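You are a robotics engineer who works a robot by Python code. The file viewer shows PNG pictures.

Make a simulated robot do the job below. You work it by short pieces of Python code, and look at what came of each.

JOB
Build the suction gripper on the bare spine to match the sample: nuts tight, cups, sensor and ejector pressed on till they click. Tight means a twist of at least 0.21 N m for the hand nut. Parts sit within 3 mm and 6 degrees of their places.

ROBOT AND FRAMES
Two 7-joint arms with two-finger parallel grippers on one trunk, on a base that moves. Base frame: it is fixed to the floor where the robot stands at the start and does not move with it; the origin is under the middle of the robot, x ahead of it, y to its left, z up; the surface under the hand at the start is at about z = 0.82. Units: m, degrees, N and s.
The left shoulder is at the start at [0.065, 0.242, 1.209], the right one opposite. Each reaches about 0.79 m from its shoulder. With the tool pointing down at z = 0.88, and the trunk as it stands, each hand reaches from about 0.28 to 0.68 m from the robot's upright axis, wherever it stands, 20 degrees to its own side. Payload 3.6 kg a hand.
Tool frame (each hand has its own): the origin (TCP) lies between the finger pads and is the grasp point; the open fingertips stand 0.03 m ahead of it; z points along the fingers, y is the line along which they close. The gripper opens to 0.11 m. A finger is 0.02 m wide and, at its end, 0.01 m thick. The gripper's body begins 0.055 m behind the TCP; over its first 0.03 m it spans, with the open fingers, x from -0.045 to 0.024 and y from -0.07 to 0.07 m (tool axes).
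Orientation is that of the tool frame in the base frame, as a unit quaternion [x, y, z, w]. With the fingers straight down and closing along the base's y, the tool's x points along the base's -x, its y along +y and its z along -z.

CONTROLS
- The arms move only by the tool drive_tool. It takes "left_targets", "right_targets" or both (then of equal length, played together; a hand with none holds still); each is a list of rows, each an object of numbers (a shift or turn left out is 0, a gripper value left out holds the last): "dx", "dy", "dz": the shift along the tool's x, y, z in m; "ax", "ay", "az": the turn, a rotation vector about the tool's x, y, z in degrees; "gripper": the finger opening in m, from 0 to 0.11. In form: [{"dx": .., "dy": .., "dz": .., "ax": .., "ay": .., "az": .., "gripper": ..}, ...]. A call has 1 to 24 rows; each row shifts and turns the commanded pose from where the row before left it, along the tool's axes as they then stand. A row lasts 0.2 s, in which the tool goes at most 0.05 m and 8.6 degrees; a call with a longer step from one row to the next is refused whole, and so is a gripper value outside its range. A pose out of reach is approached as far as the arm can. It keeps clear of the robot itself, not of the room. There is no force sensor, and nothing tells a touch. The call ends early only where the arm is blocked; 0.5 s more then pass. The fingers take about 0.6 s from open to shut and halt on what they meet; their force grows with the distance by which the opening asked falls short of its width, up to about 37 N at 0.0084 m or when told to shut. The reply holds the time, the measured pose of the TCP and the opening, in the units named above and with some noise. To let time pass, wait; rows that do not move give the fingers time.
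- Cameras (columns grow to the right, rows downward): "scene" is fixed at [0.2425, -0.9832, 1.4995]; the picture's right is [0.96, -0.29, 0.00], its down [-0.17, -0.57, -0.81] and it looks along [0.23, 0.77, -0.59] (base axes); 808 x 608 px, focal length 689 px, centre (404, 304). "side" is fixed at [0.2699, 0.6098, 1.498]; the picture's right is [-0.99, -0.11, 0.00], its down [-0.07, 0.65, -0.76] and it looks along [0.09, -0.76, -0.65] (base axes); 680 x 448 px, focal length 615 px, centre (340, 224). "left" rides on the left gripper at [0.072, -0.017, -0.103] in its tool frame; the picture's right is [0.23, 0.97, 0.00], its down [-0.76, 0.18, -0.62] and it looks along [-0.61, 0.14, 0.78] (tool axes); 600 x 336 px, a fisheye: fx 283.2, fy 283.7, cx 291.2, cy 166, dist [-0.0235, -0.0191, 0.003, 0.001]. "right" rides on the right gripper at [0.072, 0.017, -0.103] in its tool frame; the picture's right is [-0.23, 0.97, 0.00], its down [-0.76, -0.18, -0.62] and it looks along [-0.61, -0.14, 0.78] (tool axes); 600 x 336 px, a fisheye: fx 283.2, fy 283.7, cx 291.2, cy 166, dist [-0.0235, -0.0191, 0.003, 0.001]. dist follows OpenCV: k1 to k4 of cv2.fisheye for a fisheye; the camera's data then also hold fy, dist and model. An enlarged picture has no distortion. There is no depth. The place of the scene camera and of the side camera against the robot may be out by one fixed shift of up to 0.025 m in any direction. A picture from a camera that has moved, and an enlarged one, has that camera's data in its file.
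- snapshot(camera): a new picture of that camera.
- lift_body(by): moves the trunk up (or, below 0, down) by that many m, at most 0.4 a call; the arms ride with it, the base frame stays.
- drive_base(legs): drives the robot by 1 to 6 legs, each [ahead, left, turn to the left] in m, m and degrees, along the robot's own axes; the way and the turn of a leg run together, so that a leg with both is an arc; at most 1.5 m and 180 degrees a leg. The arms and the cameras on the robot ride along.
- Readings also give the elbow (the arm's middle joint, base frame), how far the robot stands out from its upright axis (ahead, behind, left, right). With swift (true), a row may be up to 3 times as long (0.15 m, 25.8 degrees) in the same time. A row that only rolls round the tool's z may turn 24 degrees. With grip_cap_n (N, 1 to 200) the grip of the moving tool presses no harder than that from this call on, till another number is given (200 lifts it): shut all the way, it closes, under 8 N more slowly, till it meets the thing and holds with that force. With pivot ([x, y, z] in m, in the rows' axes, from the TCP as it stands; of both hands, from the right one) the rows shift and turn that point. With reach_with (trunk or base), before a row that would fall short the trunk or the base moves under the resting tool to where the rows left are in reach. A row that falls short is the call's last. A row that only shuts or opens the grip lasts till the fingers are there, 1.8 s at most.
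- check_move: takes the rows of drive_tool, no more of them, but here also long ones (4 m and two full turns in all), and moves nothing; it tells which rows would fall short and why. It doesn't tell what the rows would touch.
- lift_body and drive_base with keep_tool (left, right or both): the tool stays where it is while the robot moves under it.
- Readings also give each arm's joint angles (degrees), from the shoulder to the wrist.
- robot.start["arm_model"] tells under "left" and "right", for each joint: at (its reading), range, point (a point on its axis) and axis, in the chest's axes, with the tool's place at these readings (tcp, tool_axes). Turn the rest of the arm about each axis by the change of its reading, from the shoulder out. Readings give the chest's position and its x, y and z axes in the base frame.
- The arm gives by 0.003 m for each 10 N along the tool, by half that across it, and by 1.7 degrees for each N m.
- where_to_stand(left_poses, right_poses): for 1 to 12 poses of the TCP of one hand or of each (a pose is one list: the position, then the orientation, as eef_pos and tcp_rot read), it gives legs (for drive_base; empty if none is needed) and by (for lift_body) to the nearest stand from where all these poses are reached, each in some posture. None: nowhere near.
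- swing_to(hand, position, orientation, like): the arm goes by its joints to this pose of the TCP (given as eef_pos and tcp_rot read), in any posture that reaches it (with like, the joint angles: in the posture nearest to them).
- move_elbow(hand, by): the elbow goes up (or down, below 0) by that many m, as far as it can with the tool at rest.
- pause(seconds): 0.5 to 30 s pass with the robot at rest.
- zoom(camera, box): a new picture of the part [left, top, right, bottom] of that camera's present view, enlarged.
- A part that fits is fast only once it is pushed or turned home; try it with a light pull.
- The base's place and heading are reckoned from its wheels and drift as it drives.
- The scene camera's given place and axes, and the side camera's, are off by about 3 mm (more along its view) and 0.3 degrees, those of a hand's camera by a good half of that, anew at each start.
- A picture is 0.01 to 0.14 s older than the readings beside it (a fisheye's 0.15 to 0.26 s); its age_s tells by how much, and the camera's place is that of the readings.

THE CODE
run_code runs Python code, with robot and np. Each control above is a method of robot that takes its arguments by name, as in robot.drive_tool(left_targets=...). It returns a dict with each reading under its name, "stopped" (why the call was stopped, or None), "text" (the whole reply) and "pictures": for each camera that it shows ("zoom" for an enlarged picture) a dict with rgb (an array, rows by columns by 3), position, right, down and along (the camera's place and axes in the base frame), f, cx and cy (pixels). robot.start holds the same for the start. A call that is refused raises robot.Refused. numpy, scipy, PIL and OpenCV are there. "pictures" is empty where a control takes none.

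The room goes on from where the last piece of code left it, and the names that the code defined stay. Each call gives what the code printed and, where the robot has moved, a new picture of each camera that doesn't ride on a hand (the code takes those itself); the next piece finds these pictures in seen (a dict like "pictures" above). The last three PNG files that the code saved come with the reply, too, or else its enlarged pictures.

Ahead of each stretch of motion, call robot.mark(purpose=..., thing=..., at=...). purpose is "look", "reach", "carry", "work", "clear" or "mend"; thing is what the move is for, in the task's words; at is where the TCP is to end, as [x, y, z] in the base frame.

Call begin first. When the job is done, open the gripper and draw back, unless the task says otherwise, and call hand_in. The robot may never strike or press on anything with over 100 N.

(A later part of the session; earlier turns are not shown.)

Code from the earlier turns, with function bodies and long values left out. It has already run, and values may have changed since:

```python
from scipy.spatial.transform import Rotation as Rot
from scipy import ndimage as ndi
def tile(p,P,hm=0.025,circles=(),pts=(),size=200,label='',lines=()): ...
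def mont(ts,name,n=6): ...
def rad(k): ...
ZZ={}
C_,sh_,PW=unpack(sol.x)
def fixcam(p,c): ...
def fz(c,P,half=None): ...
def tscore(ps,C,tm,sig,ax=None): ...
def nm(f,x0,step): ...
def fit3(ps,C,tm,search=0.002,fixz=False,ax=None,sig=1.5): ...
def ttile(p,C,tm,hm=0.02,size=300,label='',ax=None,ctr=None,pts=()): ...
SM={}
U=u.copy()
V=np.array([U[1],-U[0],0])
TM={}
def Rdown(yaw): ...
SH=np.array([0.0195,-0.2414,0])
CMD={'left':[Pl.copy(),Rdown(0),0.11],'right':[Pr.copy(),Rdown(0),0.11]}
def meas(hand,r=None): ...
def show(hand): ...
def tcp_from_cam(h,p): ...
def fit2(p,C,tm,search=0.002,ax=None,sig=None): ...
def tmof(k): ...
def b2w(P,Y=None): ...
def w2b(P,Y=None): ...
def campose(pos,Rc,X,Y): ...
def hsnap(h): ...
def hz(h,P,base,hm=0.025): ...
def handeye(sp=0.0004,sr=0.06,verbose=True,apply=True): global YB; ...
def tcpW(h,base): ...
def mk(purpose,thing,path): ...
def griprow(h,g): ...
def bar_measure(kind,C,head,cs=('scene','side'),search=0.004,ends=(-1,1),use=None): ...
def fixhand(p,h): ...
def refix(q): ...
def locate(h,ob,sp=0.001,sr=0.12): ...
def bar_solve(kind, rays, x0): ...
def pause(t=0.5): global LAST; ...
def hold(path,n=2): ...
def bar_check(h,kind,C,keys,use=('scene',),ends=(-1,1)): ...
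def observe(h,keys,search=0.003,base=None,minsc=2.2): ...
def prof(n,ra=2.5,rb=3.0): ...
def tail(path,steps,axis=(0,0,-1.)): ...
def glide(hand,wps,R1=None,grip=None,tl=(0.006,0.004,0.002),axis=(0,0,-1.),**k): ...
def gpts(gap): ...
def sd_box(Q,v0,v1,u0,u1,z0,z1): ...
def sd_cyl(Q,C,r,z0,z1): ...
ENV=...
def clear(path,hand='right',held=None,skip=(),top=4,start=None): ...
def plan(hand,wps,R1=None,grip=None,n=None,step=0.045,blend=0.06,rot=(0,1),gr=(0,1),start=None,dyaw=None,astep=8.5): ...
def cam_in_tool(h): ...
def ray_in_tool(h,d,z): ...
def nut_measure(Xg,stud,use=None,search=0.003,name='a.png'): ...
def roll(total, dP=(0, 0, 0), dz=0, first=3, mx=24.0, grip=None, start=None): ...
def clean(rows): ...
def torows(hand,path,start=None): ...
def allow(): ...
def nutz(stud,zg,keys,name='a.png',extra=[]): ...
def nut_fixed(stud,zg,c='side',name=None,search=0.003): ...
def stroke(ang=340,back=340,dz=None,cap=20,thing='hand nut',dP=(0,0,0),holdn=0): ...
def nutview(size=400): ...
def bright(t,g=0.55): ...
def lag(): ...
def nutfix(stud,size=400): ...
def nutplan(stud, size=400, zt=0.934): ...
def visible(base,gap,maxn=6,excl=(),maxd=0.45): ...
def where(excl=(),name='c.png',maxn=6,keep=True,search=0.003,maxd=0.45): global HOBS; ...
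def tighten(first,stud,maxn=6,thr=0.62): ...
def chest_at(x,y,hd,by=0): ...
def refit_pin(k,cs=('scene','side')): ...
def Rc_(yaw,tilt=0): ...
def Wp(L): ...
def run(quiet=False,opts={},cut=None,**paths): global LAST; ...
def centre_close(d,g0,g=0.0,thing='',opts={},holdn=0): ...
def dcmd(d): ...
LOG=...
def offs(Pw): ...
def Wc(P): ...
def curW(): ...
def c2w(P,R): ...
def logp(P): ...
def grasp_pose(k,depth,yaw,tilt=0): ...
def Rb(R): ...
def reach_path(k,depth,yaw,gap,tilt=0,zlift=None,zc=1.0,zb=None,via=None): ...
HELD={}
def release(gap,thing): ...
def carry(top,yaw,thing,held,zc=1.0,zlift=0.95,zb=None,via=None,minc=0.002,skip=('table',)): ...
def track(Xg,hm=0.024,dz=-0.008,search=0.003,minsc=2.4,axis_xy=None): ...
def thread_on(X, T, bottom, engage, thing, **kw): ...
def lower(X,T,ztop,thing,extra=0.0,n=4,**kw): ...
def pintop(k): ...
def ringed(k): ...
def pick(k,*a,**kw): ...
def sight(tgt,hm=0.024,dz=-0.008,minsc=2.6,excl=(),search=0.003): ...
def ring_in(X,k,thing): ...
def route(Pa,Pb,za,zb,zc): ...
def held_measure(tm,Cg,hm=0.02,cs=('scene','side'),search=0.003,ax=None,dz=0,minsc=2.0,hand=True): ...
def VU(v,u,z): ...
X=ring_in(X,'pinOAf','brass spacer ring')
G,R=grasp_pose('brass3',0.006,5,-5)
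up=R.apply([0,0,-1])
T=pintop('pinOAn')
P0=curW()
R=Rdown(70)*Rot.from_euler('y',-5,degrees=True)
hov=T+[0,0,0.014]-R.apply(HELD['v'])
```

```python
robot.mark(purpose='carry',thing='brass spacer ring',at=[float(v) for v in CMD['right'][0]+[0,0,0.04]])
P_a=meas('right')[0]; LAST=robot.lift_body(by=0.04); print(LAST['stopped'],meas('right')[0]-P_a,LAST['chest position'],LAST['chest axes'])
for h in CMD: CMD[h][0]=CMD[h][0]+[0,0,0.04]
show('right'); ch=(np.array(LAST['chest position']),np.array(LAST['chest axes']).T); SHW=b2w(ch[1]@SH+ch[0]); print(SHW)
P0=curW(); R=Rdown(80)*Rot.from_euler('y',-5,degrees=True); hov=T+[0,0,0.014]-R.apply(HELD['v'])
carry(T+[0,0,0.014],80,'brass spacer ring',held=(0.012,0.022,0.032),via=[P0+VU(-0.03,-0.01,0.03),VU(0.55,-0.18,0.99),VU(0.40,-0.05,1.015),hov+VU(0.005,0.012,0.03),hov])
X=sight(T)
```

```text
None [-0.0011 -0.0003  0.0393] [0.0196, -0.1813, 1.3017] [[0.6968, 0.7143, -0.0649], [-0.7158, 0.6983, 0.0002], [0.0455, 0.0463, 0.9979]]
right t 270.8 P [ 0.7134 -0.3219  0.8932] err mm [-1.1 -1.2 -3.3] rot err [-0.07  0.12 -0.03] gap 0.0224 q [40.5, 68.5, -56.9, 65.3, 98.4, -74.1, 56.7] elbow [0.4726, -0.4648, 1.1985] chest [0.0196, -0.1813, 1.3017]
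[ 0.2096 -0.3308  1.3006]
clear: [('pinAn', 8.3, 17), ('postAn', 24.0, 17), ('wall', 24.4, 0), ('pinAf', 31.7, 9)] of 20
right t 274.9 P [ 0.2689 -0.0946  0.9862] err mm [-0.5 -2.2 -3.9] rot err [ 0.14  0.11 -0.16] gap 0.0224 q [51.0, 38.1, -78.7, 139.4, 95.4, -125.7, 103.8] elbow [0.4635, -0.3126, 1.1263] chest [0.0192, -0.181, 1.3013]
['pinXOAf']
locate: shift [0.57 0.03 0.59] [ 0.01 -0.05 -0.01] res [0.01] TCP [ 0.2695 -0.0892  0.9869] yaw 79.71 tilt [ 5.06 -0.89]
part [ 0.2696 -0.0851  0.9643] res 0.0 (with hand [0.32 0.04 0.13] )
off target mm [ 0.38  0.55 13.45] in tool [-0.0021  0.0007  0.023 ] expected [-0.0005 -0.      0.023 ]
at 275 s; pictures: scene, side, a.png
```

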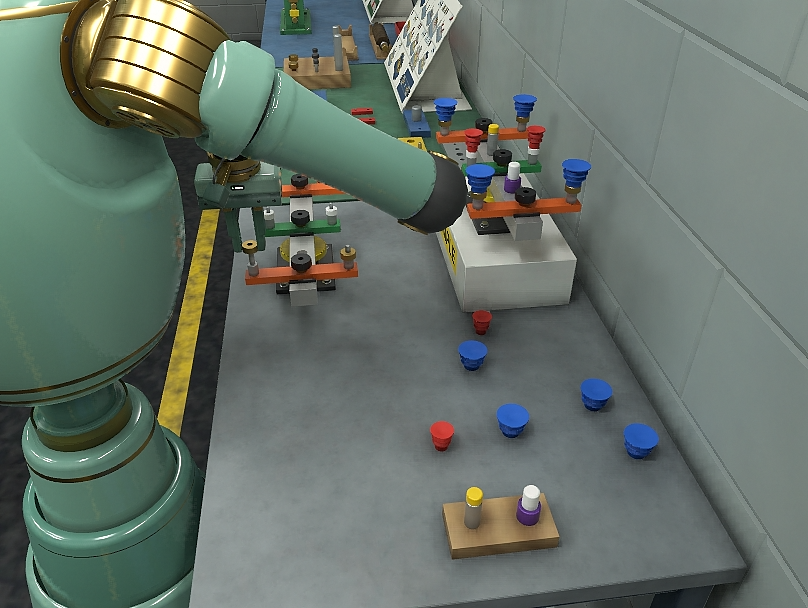

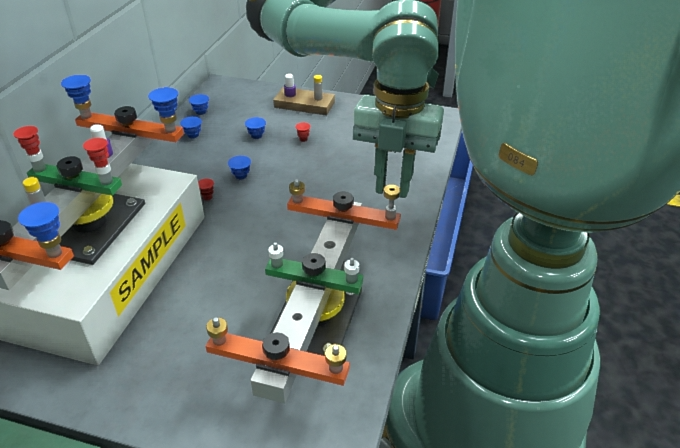

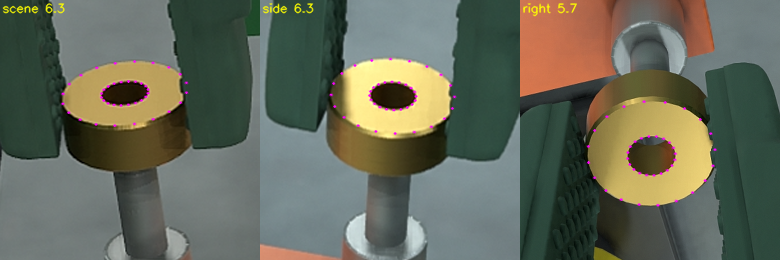

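```python
X=ring_in(X,'pinOAn','brass spacer ring')
assert X[2]<0.943
release(0.04,'brass spacer ring')
TM['blue']=[('c',0,0.0209)]; TM['red']=[('c',0,0.01495)]
P0=curW(); G,R=grasp_pose('blue1',0.018,80)
pick('blue1','blue suction cup',0.018,80,0.058,via=[P0+VU(0.003,0.008,0.045),VU(0.42,-0.06,1.012),G+VU(-0.02,0.01,0.09),G])
print(LAST['right_finger_gap'])
T=pintop('pinOCf'); P0=curW()
carry(T+[0,0,0.0316+0.004],80,'blue suction cup',held=(0.021,0.011,0.0426,0.011),zlift=0.98,zc=1.015,zb=1.03)
X=sight(T,hm=0.032,dz=-0.018)
```

```text
part [ 0.2693 -0.0855  0.9585] res [0.0, 0.0] ['scene', 'side']
engaged mm 2.25 off [0.09 0.1 ]
part [ 0.2692 -0.0854  0.941 ] res [0.0, 0.0] ['scene', 'side']
ring top above seat mm 0.22
clear: [('blue1', 6.2, 10), ('ringpinOAn', 7.1, 0), ('pinAn', 10.9, 1), ('postAn', 12.4, 0)] of 15
right t 282.1 P [ 0.5466 -0.293   0.862 ] err mm [-2.  -1.4 -4.1] rot err [-0.07  0.15  0.18] gap 0.0385 q [24.7, 77.2, -58.9, 102.0, 85.8, -67.6, 12.3] elbow [0.4529, -0.5092, 1.2188] chest [0.0198, -0.1818, 1.3008]
0.0385
clear: [('pinCf', 7.5, 17), ('ringpinOCf', 13.8, 17), ('postCf', 23.9, 17), ('pinAf', 36.0, 7)] of 20
right t 286.2 P [0.4602 0.1594 0.9954] err mm [-1.9 -0.1 -3.9] rot err [-0.    0.06  0.18] gap 0.0385 q [70.3, 4.5, -62.3, 50.4, 93.6, -114.1, 43.1] elbow [0.4126, -0.125, 1.1889] chest [0.0198, -0.1814, 1.3008]
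['pinXOCn']
locate: shift [ 0.24 -1.7  -0.79] [-0.07 -0.03  0.03] res [0.02] TCP [0.4573 0.1649 0.9959] yaw 80.08 tilt [-0.2   0.12]
part [0.4571 0.166  0.986 ] res [0.6, 0.6] ['scene', 'right']
off target mm [-0.55  0.04 35.17] in tool [-0.001   0.0004  0.0099] expected [0.    0.    0.011]
at 286 s; pictures: scene, side, a.png
```

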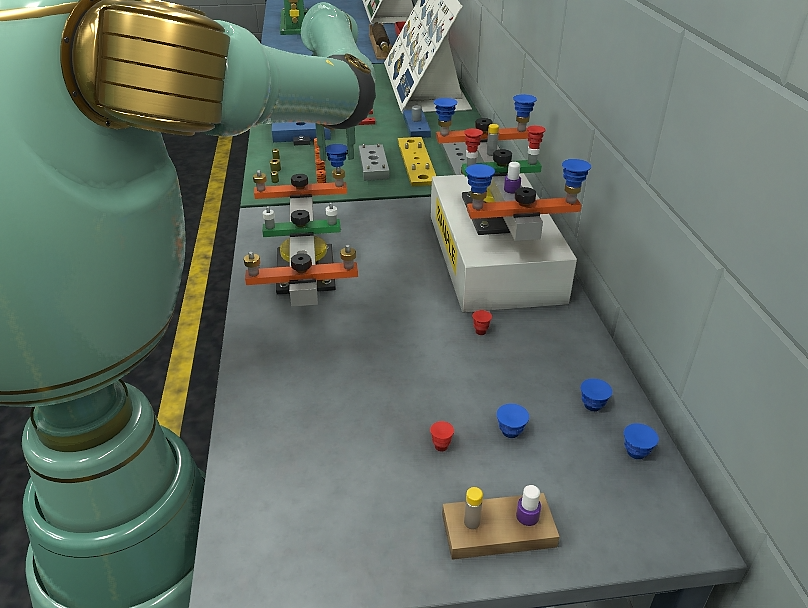

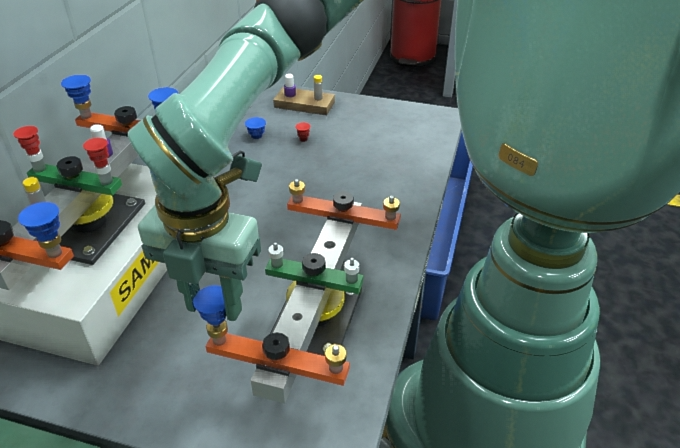

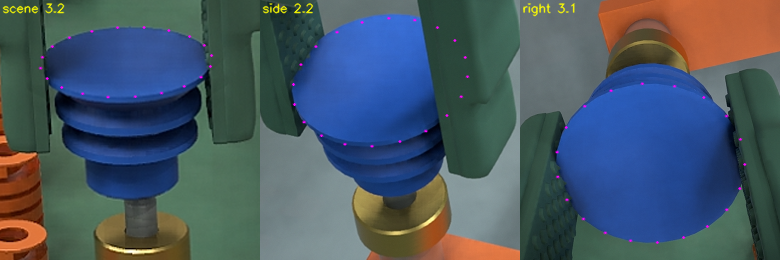

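```python
CUP={}
ts=[]
for kind,k,rt,rn in(('blue','blue2',0.0209,0.011),('red','red2',0.01495,0.0082)):
    tm=[('c',0,rt,(120,240)),('c',0,rt,(-50,50)),('c',-0.0316,rn,(-80,80)),('y',-0.031,-0.028,rn)]
    ps=[fixcam(ZZ[c,k],c) for c in('scene','side')]
    f=lambda x:-tscore(ps,PW[k],tm[:2]+[('c',-0.0316+x[0]/1e3,rn+x[1]/1e3,(-80,80)),('y',-0.031,-0.028,rn+x[1]/1e3)],1.5)
    x=nm(f,[0,0],0.3).x; print(kind,x); rn+=x[1]/1e3; h=-0.0316+x[0]/1e3
    CUP[kind]=tm[:2]+[('c',h,rn,(-80,80)),('y',-0.031,-0.028,rn)]; ts+=[ttile(p,PW[k],CUP[kind],hm=0.03,size=260,ctr=PW[k]-[0,0,0.015]) for p in ps]
def fit5(ps,C,tm,pivot_z,search=0.002):
    C=fit3(ps,C,tm,search); 
    def mk_(x):
        ax=np.array([x[3]/30,x[4]/30,1.]); ax/=np.linalg.norm(ax); return C+x[:3]/1e3+(ax-[0,0,1])*(-pivot_z),ax
    x=np.zeros(5)
    for sg,st_ in((3,0.5),(1.5,0.2),(1.5,0.1)): x=nm(lambda x:-tscore(ps,mk_(x)[0],tm,sg,mk_(x)[1]),x,st_).x
    return mk_(x)
def cup_measure(Cg,kind,T,cs=('scene','side'),search=0.002,L=0.0316,tm=None,hm=0.03):
    tm=tm or CUP[kind]; ps=[hz('right',Cg-[0,0,L/2],hsnap('right'),0.036) if c=='right' else fz(c,Cg-[0,0,L/2]) for c in cs]; C,ax=fit5(ps,Cg,tm,-L/2,search); M=C-ax*L
    print('top',C,'tilt deg',np.round(np.degrees(ax[:2]),1),'mouth off mm',np.round((M-T)*1e3,2),'scores',[round(float(tscore([p],C,tm,1.5,ax)),1) for p in ps])
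    return C,ax,M,[ttile(p,C,tm,hm=hm,size=260,ctr=C-[0,0,L*0.6],ax=ax) for p in ps]
C,ax,M,t2=cup_measure(X,'blue',T); mont(ts+t2,'a.png',6)
```

```text
blue [0.6367 0.249 ]
red [0.761  0.1266]
top [0.4554 0.1664 0.9856] tilt deg [-2.  0.] mouth off mm [-1.06  0.47  3.19] scores [3.9, 3.1]
at 286 s; pictures: a.png
```

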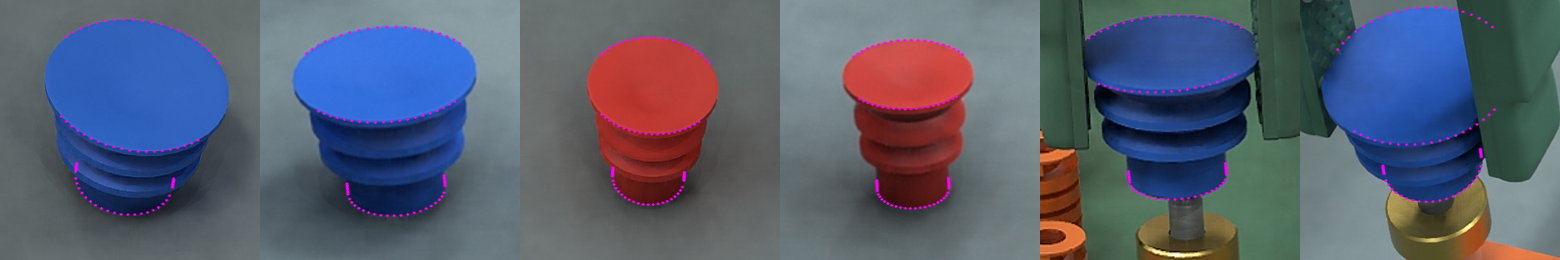

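```python
def cup_on(M,T,engage,thing):
    R0_=CMD['right'][1]; d=dcmd(T-M)*0.9; P0=CMD['right'][0]; dz=-(M[2]-T[2]+engage)
    p=hold([(P0+[d[0]*.8,d[1]*.8,dz*.1],R0_,None),(P0+[d[0],d[1],dz*.3],R0_,None),(P0+[d[0],d[1],dz*.65],R0_,None),(P0+[d[0],d[1],dz],R0_,None)],1)
    mk('carry',thing,p); run(right=p,quiet=True); return dz
z0=C[2]; c0=CMD['right'][0][2]
dz=cup_on(M,T,0.004,'blue suction cup')
C,ax,M,t2=cup_measure(np.r_[T[:2],C[2]+dz+0.001],'blue',T); mont(t2,'a.png'); print('cmd dz',(CMD['right'][0][2]-c0)*1e3,'true dz',(C[2]-z0)*1e3); show('right')
```

```text
top [0.4569 0.1657 0.9786] tilt deg [-1.8  0. ] mouth off mm [ 0.27 -0.2  -3.81] scores [4.0, 3.0]
cmd dz -7.187862540379952 true dz -6.9932535162389176
right t 287.4 P [0.4606 0.1591 0.9891] err mm [-2.5 -0.  -3. ] rot err [-0.07  0.15  0.18] gap 0.0385 q [69.8, 4.4, -62.4, 49.6, 92.6, -112.8, 41.8] elbow [0.41, -0.1262, 1.1841] chest [0.0199, -0.1814, 1.3008]
at 287 s; pictures: scene, side, a.png
```

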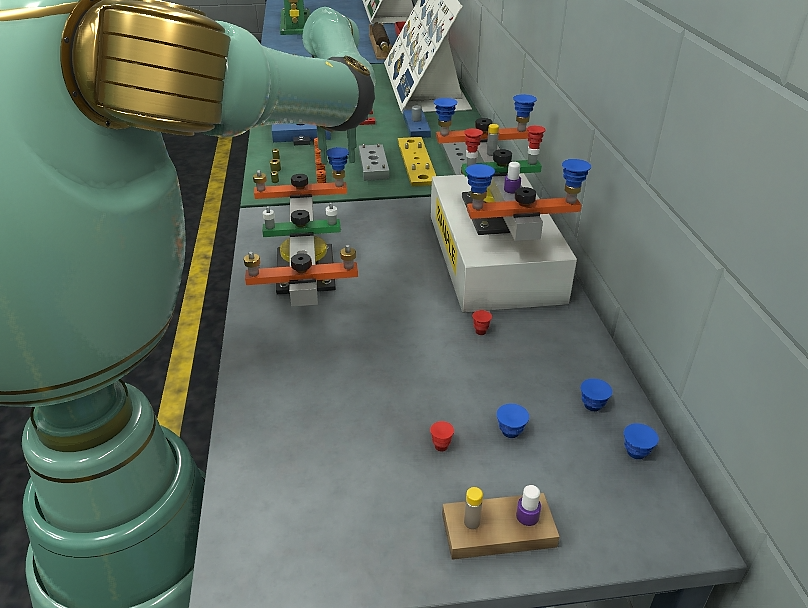

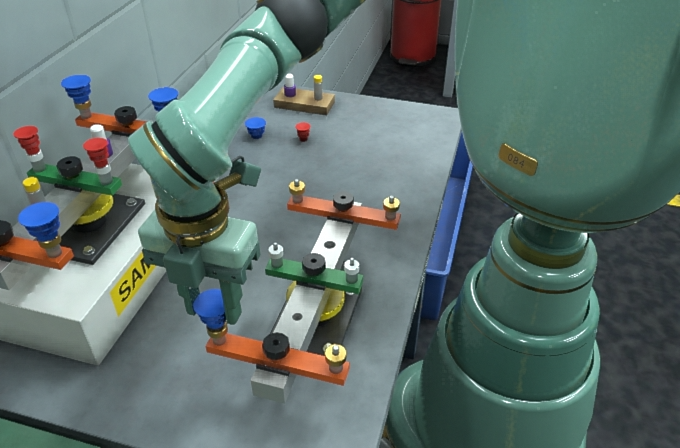

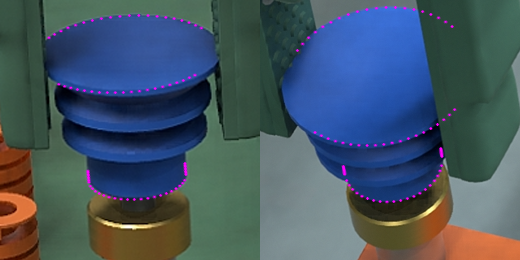

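```python
ZCUP=0.9722
def push(dz,thing,dxy=(0,0),n=None,holdn=1):
    P0=CMD['right'][0]; p=hold(plan('right',[P0+[dxy[0],dxy[1],dz]],n=n or max(1,int(np.ceil(abs(dz)/0.0025)))),holdn); mk('work',thing,p); run(right=p,quiet=True)
def camz(): return tcp_from_cam('right',robot.snapshot(camera='right')['pictures']['right'])[0][2]
z0=C[2]; c0=CMD['right'][0][2]; e0=(LAST['right_eef_pos'][2]+camz())/2; ts=[]
for i,dz in enumerate((-0.0075,-0.002,-0.002,-0.002)):
    push(dz,'blue suction cup',dxy=(0.0003,0) if i==0 else (0,0))
    C,ax,M,t2=cup_measure(np.r_[T[:2],max(ZCUP,C[2]-0.003)],'blue',T); ts+=t2
    print('  cmd %.1f hand %.1f cup %.1f  above seat %.2f gap %.4f'%((CMD['right'][0][2]-c0)*1e3,((LAST['right_eef_pos'][2]+camz())/2-e0)*1e3,(C[2]-z0)*1e3,(C[2]-ZCUP)*1e3,LAST['right_finger_gap']))
    if C[2]<ZCUP+0.0004: break
mont(ts,'a.png',4)
```

```text
top [0.4582 0.166  0.9721] tilt deg [ 0.3 -1. ] mouth off mm [  0.44   0.56 -10.33] scores [4.1, 3.0]
  cmd -7.5 hand -5.0 cup -6.5  above seat -0.13 gap 0.0385
at 288 s; pictures: scene, side, a.png
```

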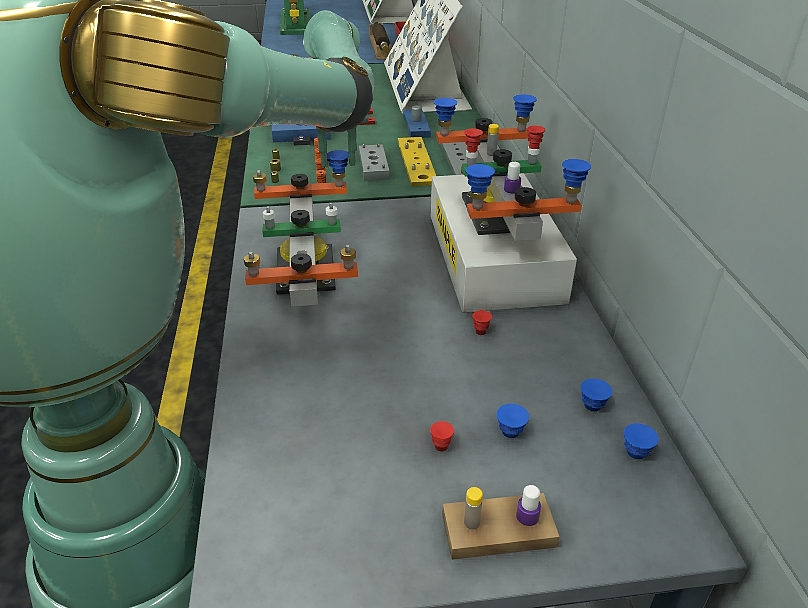

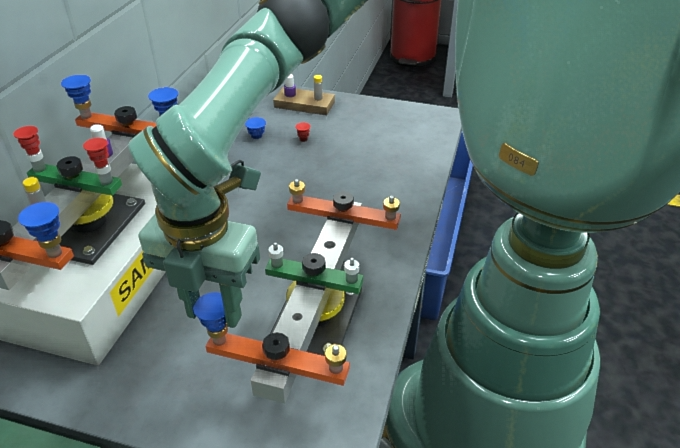

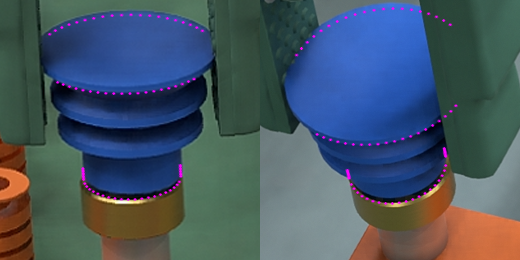

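```python
def masked(p,kind):
    a=ndi.gaussian_filter(p['rgb'].astype(float),(0.8,0.8,0)); R_,G_,B_=a[...,0],a[...,1],a[...,2]
    if kind=='blue': m=np.clip(((B_-G_)/(B_+25)-0.08)/0.2,0,1)
    elif kind=='red': m=np.clip(((R_-1.5*G_)/(R_+25)-0.15)/0.3,0,1)*np.clip(((B_+4)/(G_+4)-0.55)/0.2,0,1)
    q={k:v for k,v in p.items() if isinstance(k,str)}; q['orig']=p['rgb']; q['rgb']=np.repeat((m**2*255)[...,None],3,2).astype(np.uint8); return q
CUPM={}; ts=[]
for kind,ks,rt,rn in(('blue',('blue2','blue3'),0.0209,0.0112),('red',('red2',),0.01495,0.0083)):
    k=ks[0]; ps=[masked(fixcam(ZZ[c,k],c),kind) for c in('scene','side')]
    mkt=lambda x:[('c',x[2]/1e3,rt,(115,245)),('c',-0.031+x[0]/1e3,rn+x[1]/1e3,(-85,85)),('y',-0.0305,-0.028,rn+x[1]/1e3)]
    x=nm(lambda x:-tscore(ps,PW[k],mkt(x),1.5),[0,0,0],0.3).x; print(kind,x); CUPM[kind]=mkt(x)
    ts+=[ttile(p,PW[k],CUPM[kind],hm=0.03,size=260,ctr=PW[k]-[0,0,0.015]) for p in ps]
def cup_measure(Cg,kind,T,cs=('scene','side'),search=0.002,L=0.0316,tilt=True,hm=0.03):
    tm=CUPM[kind]; ps=[masked(hz('right',Cg-[0,0,L/2],hsnap('right'),0.036) if c=='right' else fz(c,Cg-[0,0,L/2]),kind) for c in cs]
    if tilt: C,ax=fit5(ps,Cg,tm,-L/2,search)
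    else: C,ax=fit3(ps,Cg,tm,search),np.array([0,0,1.])
    M=C-ax*L
    print('top',C,'tilt deg',np.round(np.degrees(ax[:2]),1),'mouth off mm',np.round((M-T)*1e3,2),'scores',[round(float(tscore([p],C,tm,1.5,ax)),1) for p in ps])
    return C,ax,M,[ttile(dict(p,rgb=p['orig']),C,tm,hm=hm,size=260,ctr=C-[0,0,L*0.6],ax=ax) for p in ps]
C,ax,M,t2=cup_measure(np.r_[T[:2],0.9735],'blue',T); mont(ts+t2,'a.png',6)
for n,kind in(('blueAf','blue'),('redf','red')):
    cup_measure(SM[n],kind,SM[n],tilt=False)
```

```text
blue [0.1277 0.3863 0.2781]
red [ 0.2377 -0.2306 -0.3783]
top [0.458  0.1658 0.9733] tilt deg [-0.4  0.2] mouth off mm [ 0.62 -0.21 -9.12] scores [9.6, 7.4]
top [ 0.6036 -0.1421  1.062 ] tilt deg [0. 0.] mouth off mm [ -0.17  -0.21 -31.69] scores [9.6, 5.6]
top [ 0.6464 -0.0077  1.062 ] tilt deg [0. 0.] mouth off mm [ -0.07  -0.12 -31.68] scores [9.6, 9.8]
at 288 s; pictures: a.png
```

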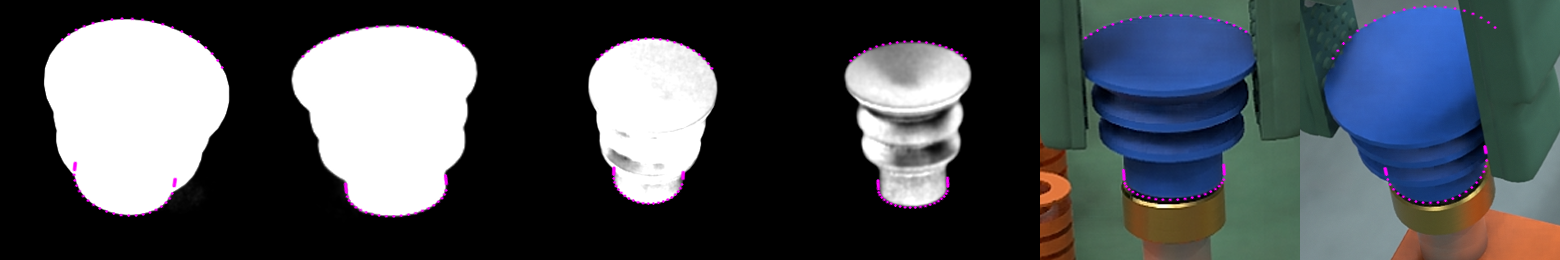

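```python
ZCUP=0.9721; ts=[]
def maskfix(p,kind):
    a=ndi.gaussian_filter(p['rgb'].astype(float),(0.8,0.8,0)); R_,G_,B_=a[...,0],a[...,1],a[...,2]
    if kind=='blue': m=np.clip(((B_-G_)/(B_+25)-0.08)/0.2,0,1)
    else: m=np.clip(((R_-1.2*G_)/(R_+25)-0.1)/0.25,0,1)*np.clip(((B_+4)/(G_+4)-0.55)/0.2,0,1)
    q={k:v for k,v in p.items() if isinstance(k,str)}; q['orig']=p['rgb']; q['rgb']=np.repeat((m**2*255)[...,None],3,2).astype(np.uint8); return q
masked=maskfix
ps=[masked(fixcam(ZZ[c,'red2'],c),'red') for c in('scene','side')]
mkt=lambda x:[('c',x[2]/1e3,0.01495,(115,245)),('c',-0.031+x[0]/1e3,0.0083+x[1]/1e3,(-85,85)),('y',-0.0305,-0.028,0.0083+x[1]/1e3)]
x=nm(lambda x:-tscore(ps,PW['red2'],mkt(x),1.5),[0,0,0],0.3).x; print(x); CUPM['red']=mkt(x)
for i,dz in enumerate((-0.002,-0.002,-0.002)):
    push(dz,'blue suction cup')
    C,ax,M,t2=cup_measure(np.r_[T[:2],0.9727],'blue',T); ts+=t2
    print('  cmd %.1f hand %.1f cup %.1f  above seat %.2f gap %.4f'%((CMD['right'][0][2]-c0)*1e3,((LAST['right_eef_pos'][2]+camz())/2-e0)*1e3,(C[2]-z0)*1e3,(C[2]-ZCUP)*1e3,LAST['right_finger_gap']))
    if C[2]<ZCUP+0.0004: break
mont(ts,'a.png',6)
```

```text
[0.214 0.058 0.041]
top [0.4578 0.1663 0.9725] tilt deg [-0.   1.4] mouth off mm [ 0.22 -0.39 -9.87] scores [9.7, 7.4]
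  cmd -9.5 hand -5.4 cup -6.1  above seat 0.42 gap 0.0385
top [0.4578 0.1663 0.9725] tilt deg [-0.   1.4] mouth off mm [ 0.19 -0.42 -9.87] scores [9.7, 7.4]
  cmd -11.5 hand -5.4 cup -6.1  above seat 0.42 gap 0.0385
top [0.4576 0.1662 0.9725] tilt deg [-0.5  1.4] mouth off mm [ 0.24 -0.46 -9.86] scores [9.7, 7.5]
  cmd -13.5 hand -5.4 cup -6.1  above seat 0.43 gap 0.0385
at 290 s; pictures: scene, side, a.png
```

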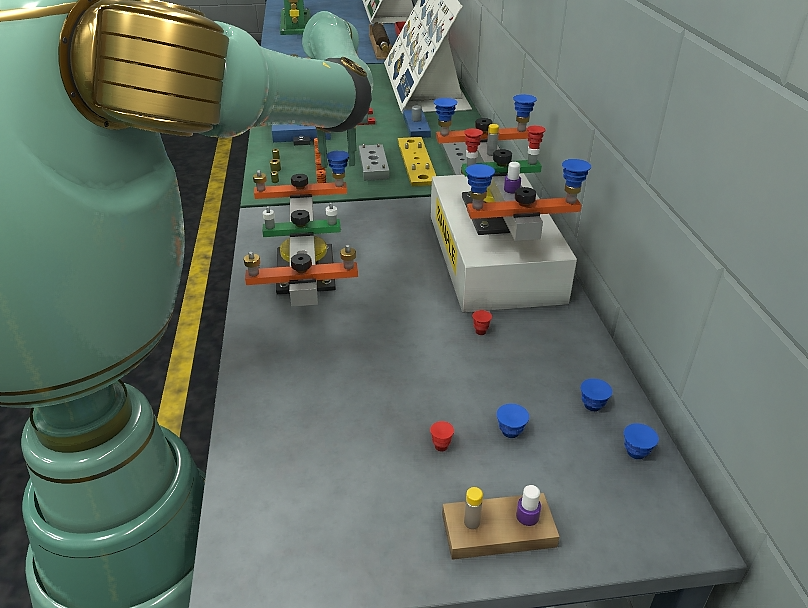

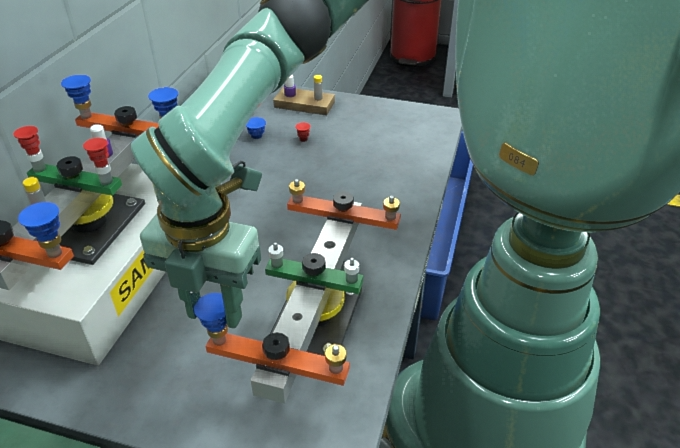

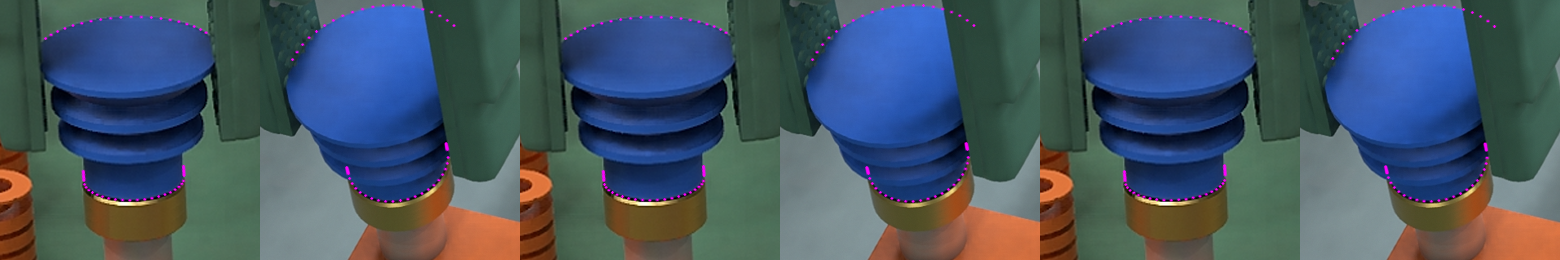

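```python
push(0.0095,'blue suction cup',n=4,holdn=2)
C,ax,M,t2=cup_measure(np.r_[T[:2],0.9727],'blue',T)
print('  cmd %.1f hand %.1f cup %.1f  above seat %.2f'%((CMD['right'][0][2]-c0)*1e3,((LAST['right_eef_pos'][2]+camz())/2-e0)*1e3,(C[2]-z0)*1e3,(C[2]-ZCUP)*1e3))
Q1=np.r_[T[:2],0.941]; Q2=SM['nutB']+U*0.1396-V*0.07175; Q2[2]=1.0307; Q3=SM['blueAf']-[0,0,0.0313]
mont([tile(fz('scene',Q),Q,hm=0.02,size=350) for Q in(Q1,Q2,Q3)],'a.png')
```

```text
top [0.4578 0.1661 0.9755] tilt deg [-0.9  1.1] mouth off mm [ 0.71 -0.47 -6.85] scores [9.5, 7.4]
  cmd -4.0 hand -2.7 cup -3.0  above seat 3.44
at 291 s; pictures: scene, side, a.png
```

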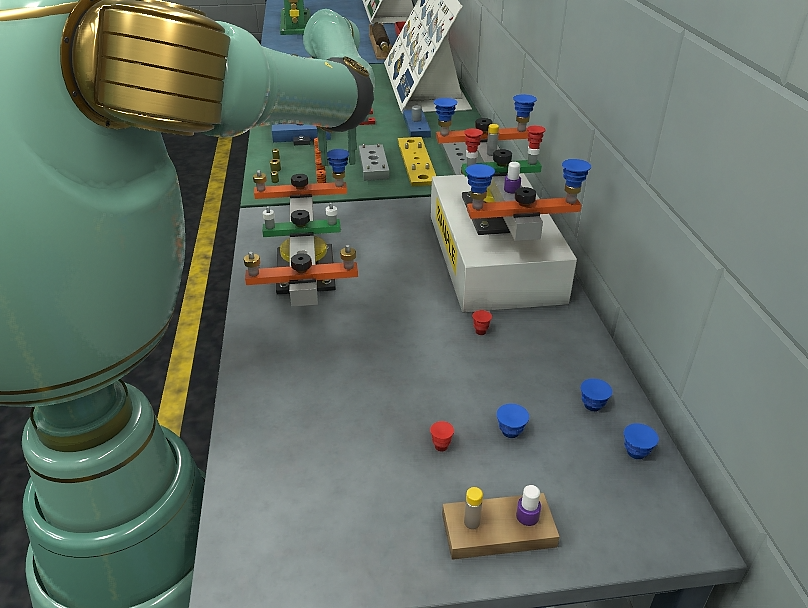

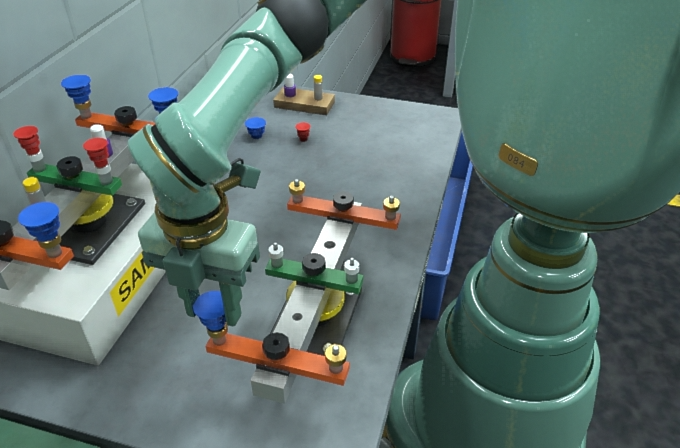

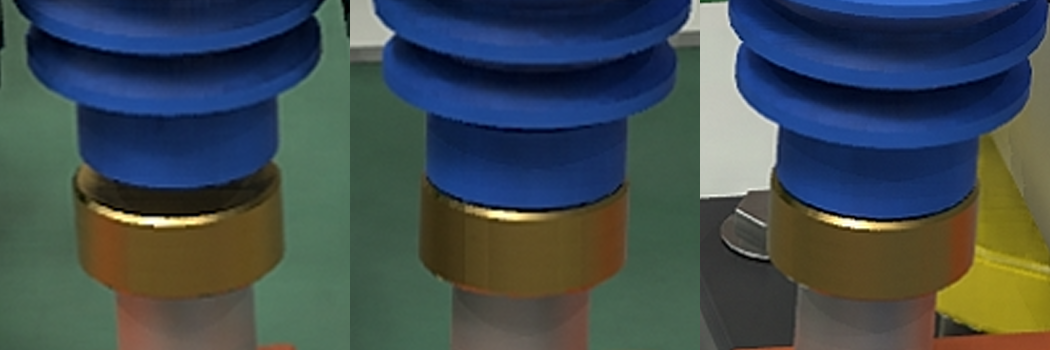

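```python
P0=CMD['right'][0]; p=hold(plan('right',[P0+[0,0,0.0095]],n=3),1); mk('mend','blue suction cup',p); run(right=p,quiet=True)
C,ax,M,t2=cup_measure(np.r_[T[:2],0.985],'blue',T); ts=list(t2)
Mm=(M+np.r_[C[:2],M[2]])/2
dz=cup_on(Mm,T,0.005,'blue suction cup')
C,ax,M,t2=cup_measure(np.r_[T[:2],0.9775],'blue',T); ts+=t2
z0=C[2]; c0=CMD['right'][0][2]; e0=(LAST['right_eef_pos'][2]+camz())/2; gaps=[]
def rep(): print('  cmd %.1f hand %.1f cup %.1f  above seat %.2f'%((CMD['right'][0][2]-c0)*1e3,((LAST['right_eef_pos'][2]+camz())/2-e0)*1e3,(C[2]-z0)*1e3,(C[2]-ZCUP)*1e3))
for dz in(-(z0-ZCUP)+0.0015,-0.002,-0.002,-0.003):
    push(dz,'blue suction cup'); C,ax,M,t2=cup_measure(np.r_[T[:2],max(0.9725,C[2]+dz*0.7)],'blue',T); rep(); gaps.append(tile(fz('scene',Q1),Q1,hm=0.016,size=260))
mont(ts+gaps,'a.png',4)
```

```text
top [0.4605 0.166  0.9857] tilt deg [-1.5  1.4] mouth off mm [ 3.64 -0.66  3.36] scores [9.4, 7.2]
top [0.4569 0.1671 0.9801] tilt deg [-0.8  1.8] mouth off mm [-0.27  0.12 -2.29] scores [9.4, 7.2]
top [0.4573 0.1662 0.9725] tilt deg [-0.9  1.4] mouth off mm [ 0.21 -0.51 -9.88] scores [9.6, 7.4]
  cmd -6.5 hand -7.8 cup -7.6  above seat 0.40
top [0.4578 0.1663 0.9725] tilt deg [-0.   1.4] mouth off mm [ 0.17 -0.4  -9.87] scores [9.7, 7.4]
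  cmd -8.5 hand -7.8 cup -7.6  above seat 0.42
top [0.4578 0.1663 0.9725] tilt deg [-0.   1.4] mouth off mm [ 0.17 -0.4  -9.87] scores [9.7, 7.4]
  cmd -10.5 hand -7.7 cup -7.6  above seat 0.42
top [0.4578 0.1663 0.9725] tilt deg [-0.   1.4] mouth off mm [ 0.18 -0.39 -9.88] scores [9.7, 7.5]
  cmd -13.5 hand -7.4 cup -7.6  above seat 0.41
at 296 s; pictures: scene, side, a.png
```

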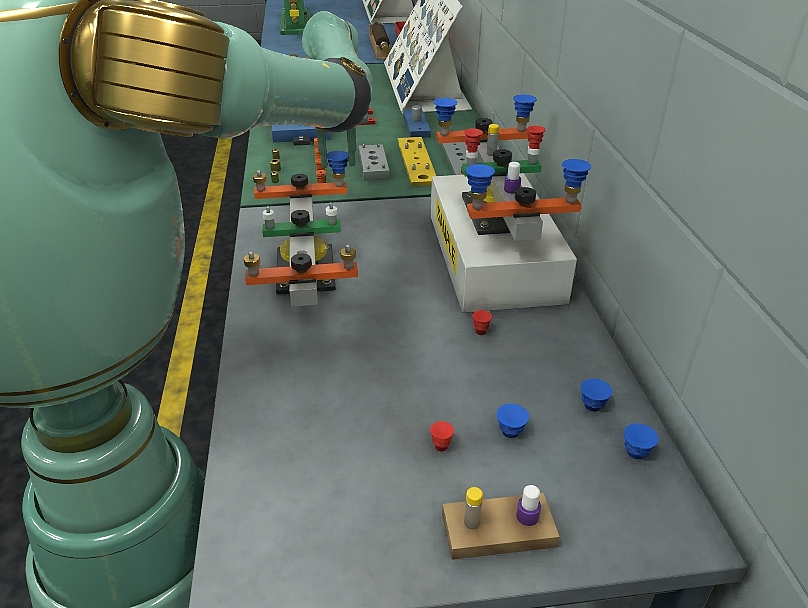

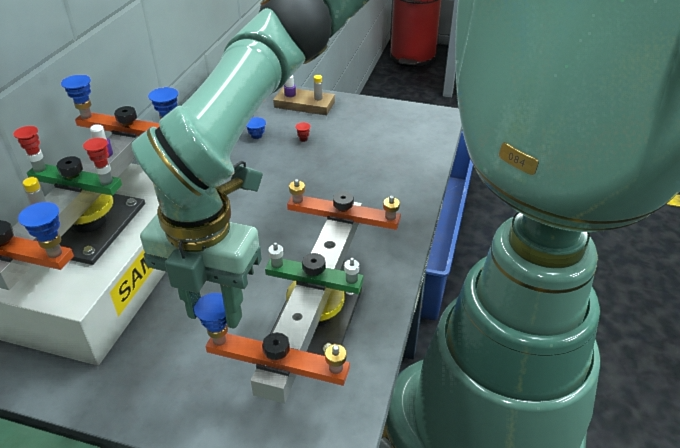

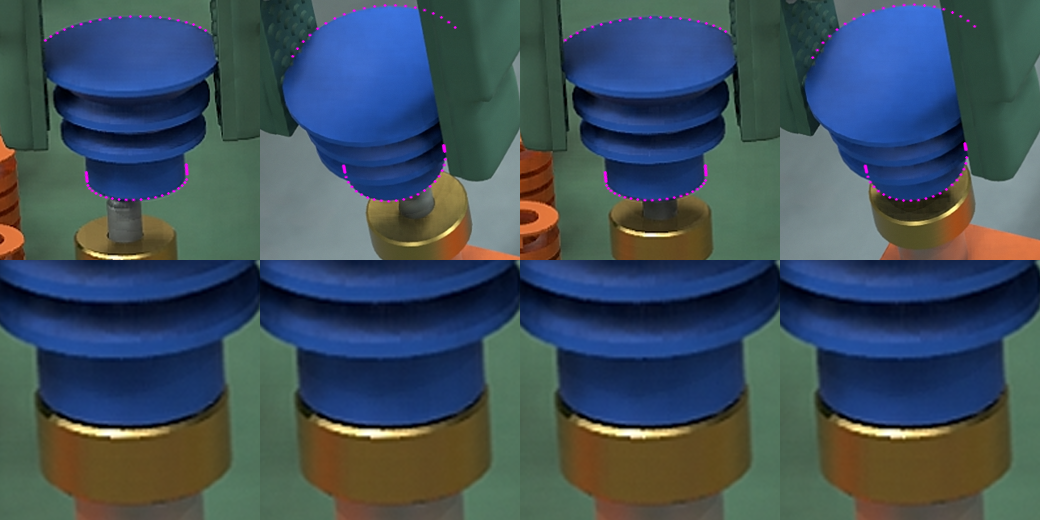

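```python
gaps=[]
for dz in(-0.0025,-0.0025):
    push(dz,'blue suction cup'); C,ax,M,t2=cup_measure(np.r_[T[:2],0.9724],'blue',T); rep(); gaps.append(tile(fz('scene',Q1),Q1,hm=0.016,size=350)); show('right')
mont(gaps+[tile(fz('scene',Q2),Q2,hm=0.016,size=350)],'a.png',4)
```

```text
top [0.4578 0.1663 0.9725] tilt deg [-0.   1.4] mouth off mm [ 0.18 -0.38 -9.88] scores [9.7, 7.5]
  cmd -16.0 hand -7.4 cup -7.6  above seat 0.42
right t 296.2 P [0.4608 0.1595 0.9829] err mm [0.3 0.1 9.7] rot err [-0.03 -0.26  0.02] gap 0.0385 q [69.4, 3.4, -62.2, 47.4, 90.8, -111.1, 40.1] elbow [0.4069, -0.1197, 1.1812] chest [0.0167, -0.1845, 1.3016]
top [0.4578 0.1663 0.9725] tilt deg [-0.   1.4] mouth off mm [ 0.18 -0.39 -9.88] scores [9.7, 7.5]
  cmd -18.5 hand -8.0 cup -7.6  above seat 0.41
right t 296.7 P [0.4608 0.1595 0.9829] err mm [ 0.3  0.1 12.2] rot err [ 0.15 -0.12  0.02] gap 0.0385 q [69.4, 3.4, -62.1, 47.2, 90.7, -110.9, 39.8] elbow [0.4069, -0.1197, 1.1812] chest [0.0164, -0.1844, 1.3011]
at 297 s; pictures: scene, side, a.png
```

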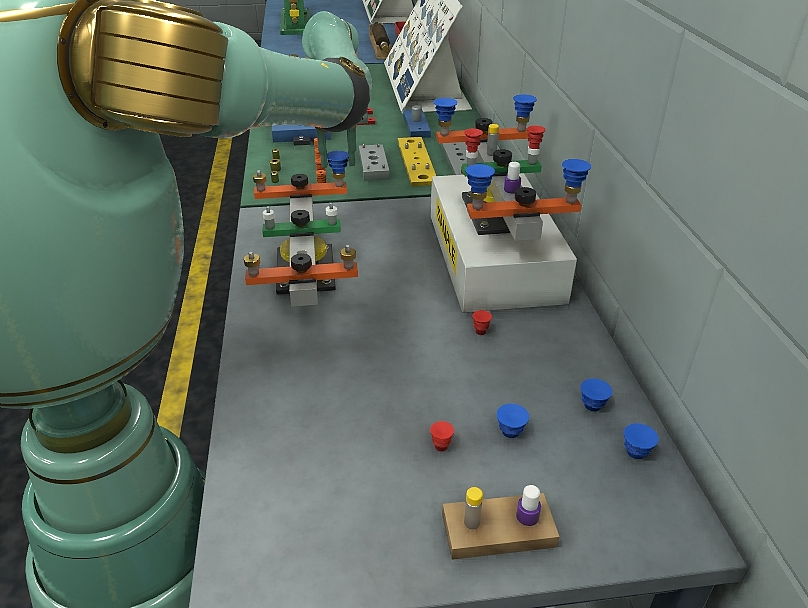

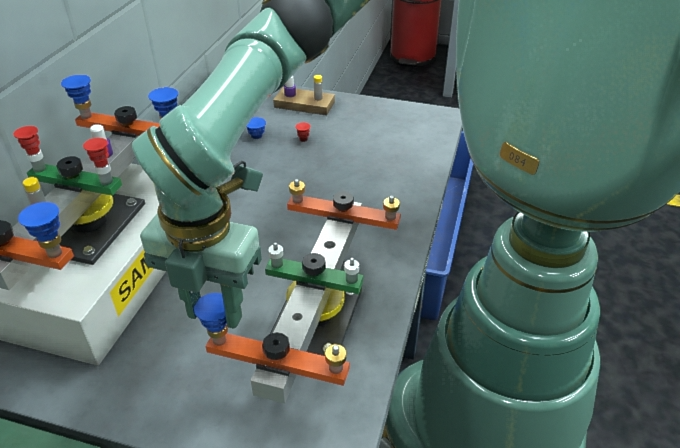

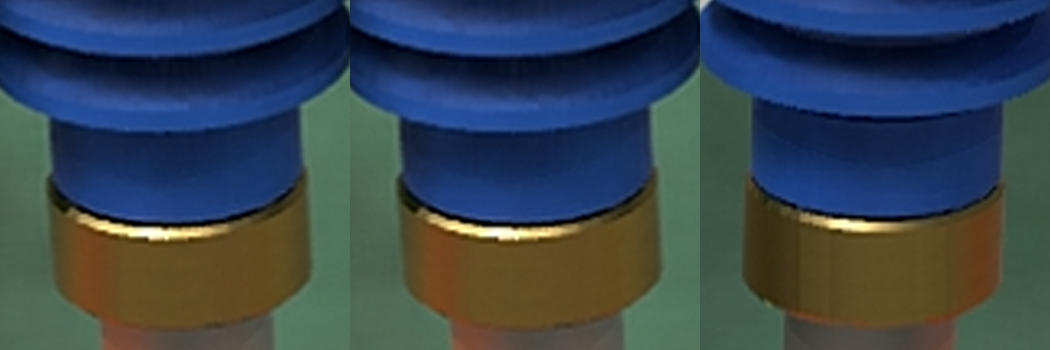

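```python
push(0.0135,'blue suction cup',n=4,holdn=1); show('right'); C,ax,M,t2=cup_measure(np.r_[T[:2],0.9724],'blue',T); rep()
P0,R0_,_=CMD['right']; p=[(P0,R0_,0.0),(P0+[0,0,0.001],R0_,None),(P0+[0,0,0.003],R0_,None),(P0+[0,0,0.005],R0_,None)]
mk('work','blue suction cup',p); run(right=hold(p,1),opts=dict(grip_cap_n=3))
C,ax,M,t3=cup_measure(np.r_[T[:2],0.9735],'blue',T,search=0.003); rep(); mont(t2+t3,'a.png')
```

```text
right t 297.8 P [0.4608 0.1595 0.9829] err mm [ 0.3  0.1 -1.3] rot err [-0.02 -0.1   0.02] gap 0.0385 q [69.2, 4.0, -62.1, 49.0, 91.2, -111.9, 41.2] elbow [0.4061, -0.125, 1.1803] chest [0.0189, -0.1827, 1.3001]
top [0.4578 0.1663 0.9725] tilt deg [-0.1  1.4] mouth off mm [ 0.2  -0.38 -9.87] scores [9.6, 7.5]
  cmd -5.0 hand -7.6 cup -7.6  above seat 0.42
right t 298.9 P [0.4608 0.1596 0.9833] err mm [ 0.3  0.2 -5.9] rot err [-0.15  0.23 -0.23] gap 0.0399 q [69.2, 4.1, -62.0, 49.1, 91.7, -112.3, 41.7] elbow [0.4054, -0.1266, 1.1825] chest [0.0209, -0.1809, 1.3002]
top [0.4577 0.1663 0.9726] tilt deg [0.2 1.7] mouth off mm [-0.   -0.53 -9.82] scores [9.5, 7.2]
  cmd 0.0 hand -7.9 cup -7.5  above seat 0.46
at 299 s; pictures: scene, side, a.png
```

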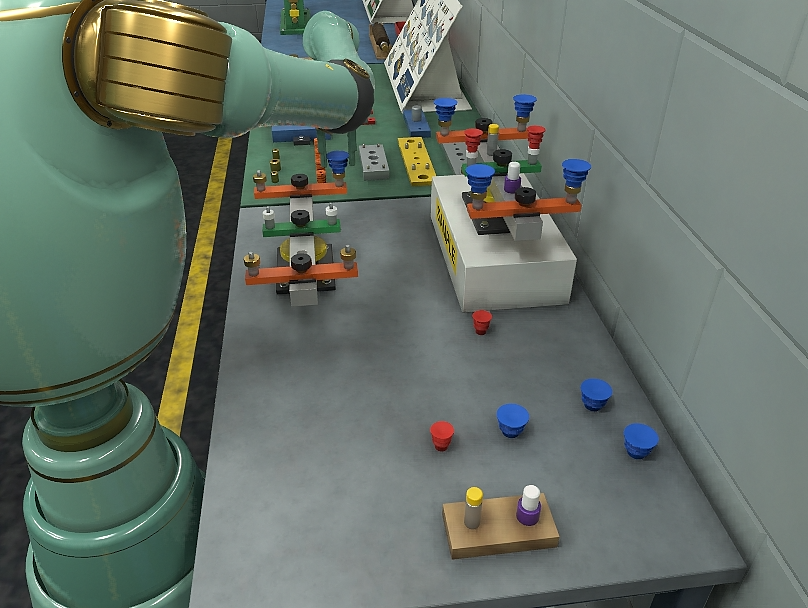

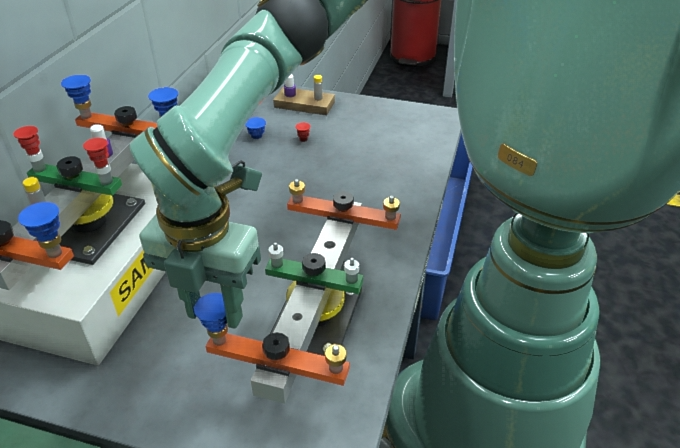

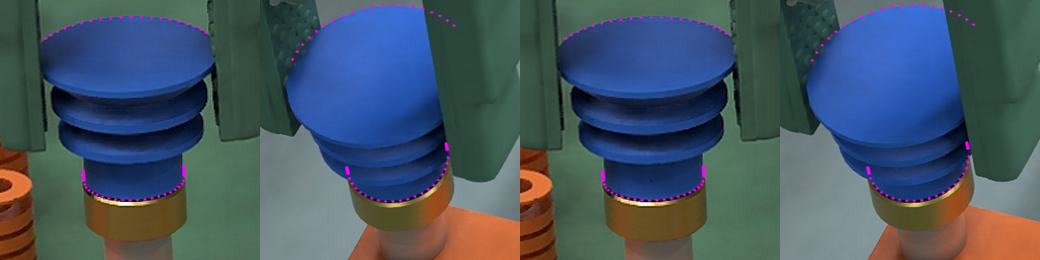

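```python
ZCUP=0.9725
def cupped(k,kind):
    T=pintop(k); PW.pop('pinX'+k[3:],None); PW[kind+'_'+k[4:]]=np.r_[T[:2],ZCUP]; ENV['cup'+k[4:]]=('c',T,0.021 if kind=='blue' else 0.015,0.941,ZCUP)
def release(gap,thing):
    robot.mark(purpose='clear',thing=thing,at=[float(v) for v in CMD['right'][0]]); run(right=griprow('right',gap),quiet=True,opts=dict(grip_cap_n=200))
def cup_sight(T,kind):
    P,R=where(name=None,search=0.004); logp(P); Cg=P+R.apply(HELD['v'])
    C,ax,M,ts=cup_measure(Cg,kind,T,search=0.003); mont(ts,'a.png'); v=R.inv().apply(C-P); print('in tool',v,'expected',HELD['v'],'err',meas('right')[0]-CMD['right'][0])
    if 'cmd' in HELD:
        c=HELD.pop('cmd'); Pp=b2w(c)+offs(b2w(c)); dv=v-HELD['v']; dv[1]=0; LOG.append((c,Pp-HELD['R'].apply(dv)))
    return C,ax,M
release(0.058,'blue suction cup'); cupped('pinOCf','blue')
pick('blue2','blue suction cup',0.018,80,0.058,zlift=1.035,zc=1.015,zb=0.95)
T=pintop('pinOCn')
carry(T+[0,0,0.0316+0.004],80,'blue suction cup',held=(0.021,0.011,0.0426,0.011),zlift=0.98,zc=1.025,zb=1.035)
C,ax,M=cup_sight(T,'blue')
```

```text
clear: [('cupCf', 6.3, 0), ('blue2', 8.0, 17), ('table', 13.6, 20), ('ringpinOCf', 24.5, 0)] of 21
right t 305.1 P [ 0.5482 -0.4295  0.8635] err mm [ 0.3 -1.  -2.1] rot err [ 0.01  0.22 -0.14] gap 0.0388 q [19.5, 93.5, -71.9, 100.0, 91.6, -39.8, -11.4] elbow [0.4381, -0.5468, 1.2929] chest [0.0194, -0.1815, 1.3011]
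clear: [('pinCn', 7.5, 21), ('ringpinOCn', 13.8, 21), ('postCn', 23.9, 21), ('pinAf', 32.7, 10)] of 24
right t 310.2 P [0.3195 0.1816 0.9971] err mm [-1.2 -3.6 -1.2] rot err [ 0.01  0.22 -0.14] gap 0.0388 q [64.5, -4.6, -63.5, 62.7, 93.1, -122.6, 66.2] elbow [0.3611, -0.1012, 1.1581] chest [0.0192, -0.1823, 1.3005]
['blue_Cf', 'holeS']
locate: shift [ 0.22 -0.9   0.68] [-0.12 -0.04  0.07] res [0.05 0.06] TCP [0.3159 0.1879 0.9964] yaw 79.84 tilt [-0.07  0.11]
top [0.3164 0.1879 0.9857] tilt deg [-0.1  2.2] mouth off mm [ 0.17 -2.8   3.29] scores [9.1, 5.5]
in tool [-0.0001 -0.0005  0.0107] expected [0.    0.    0.011] err [-0.0012 -0.0036 -0.0012]
at 310 s; pictures: scene, side, a.png
```

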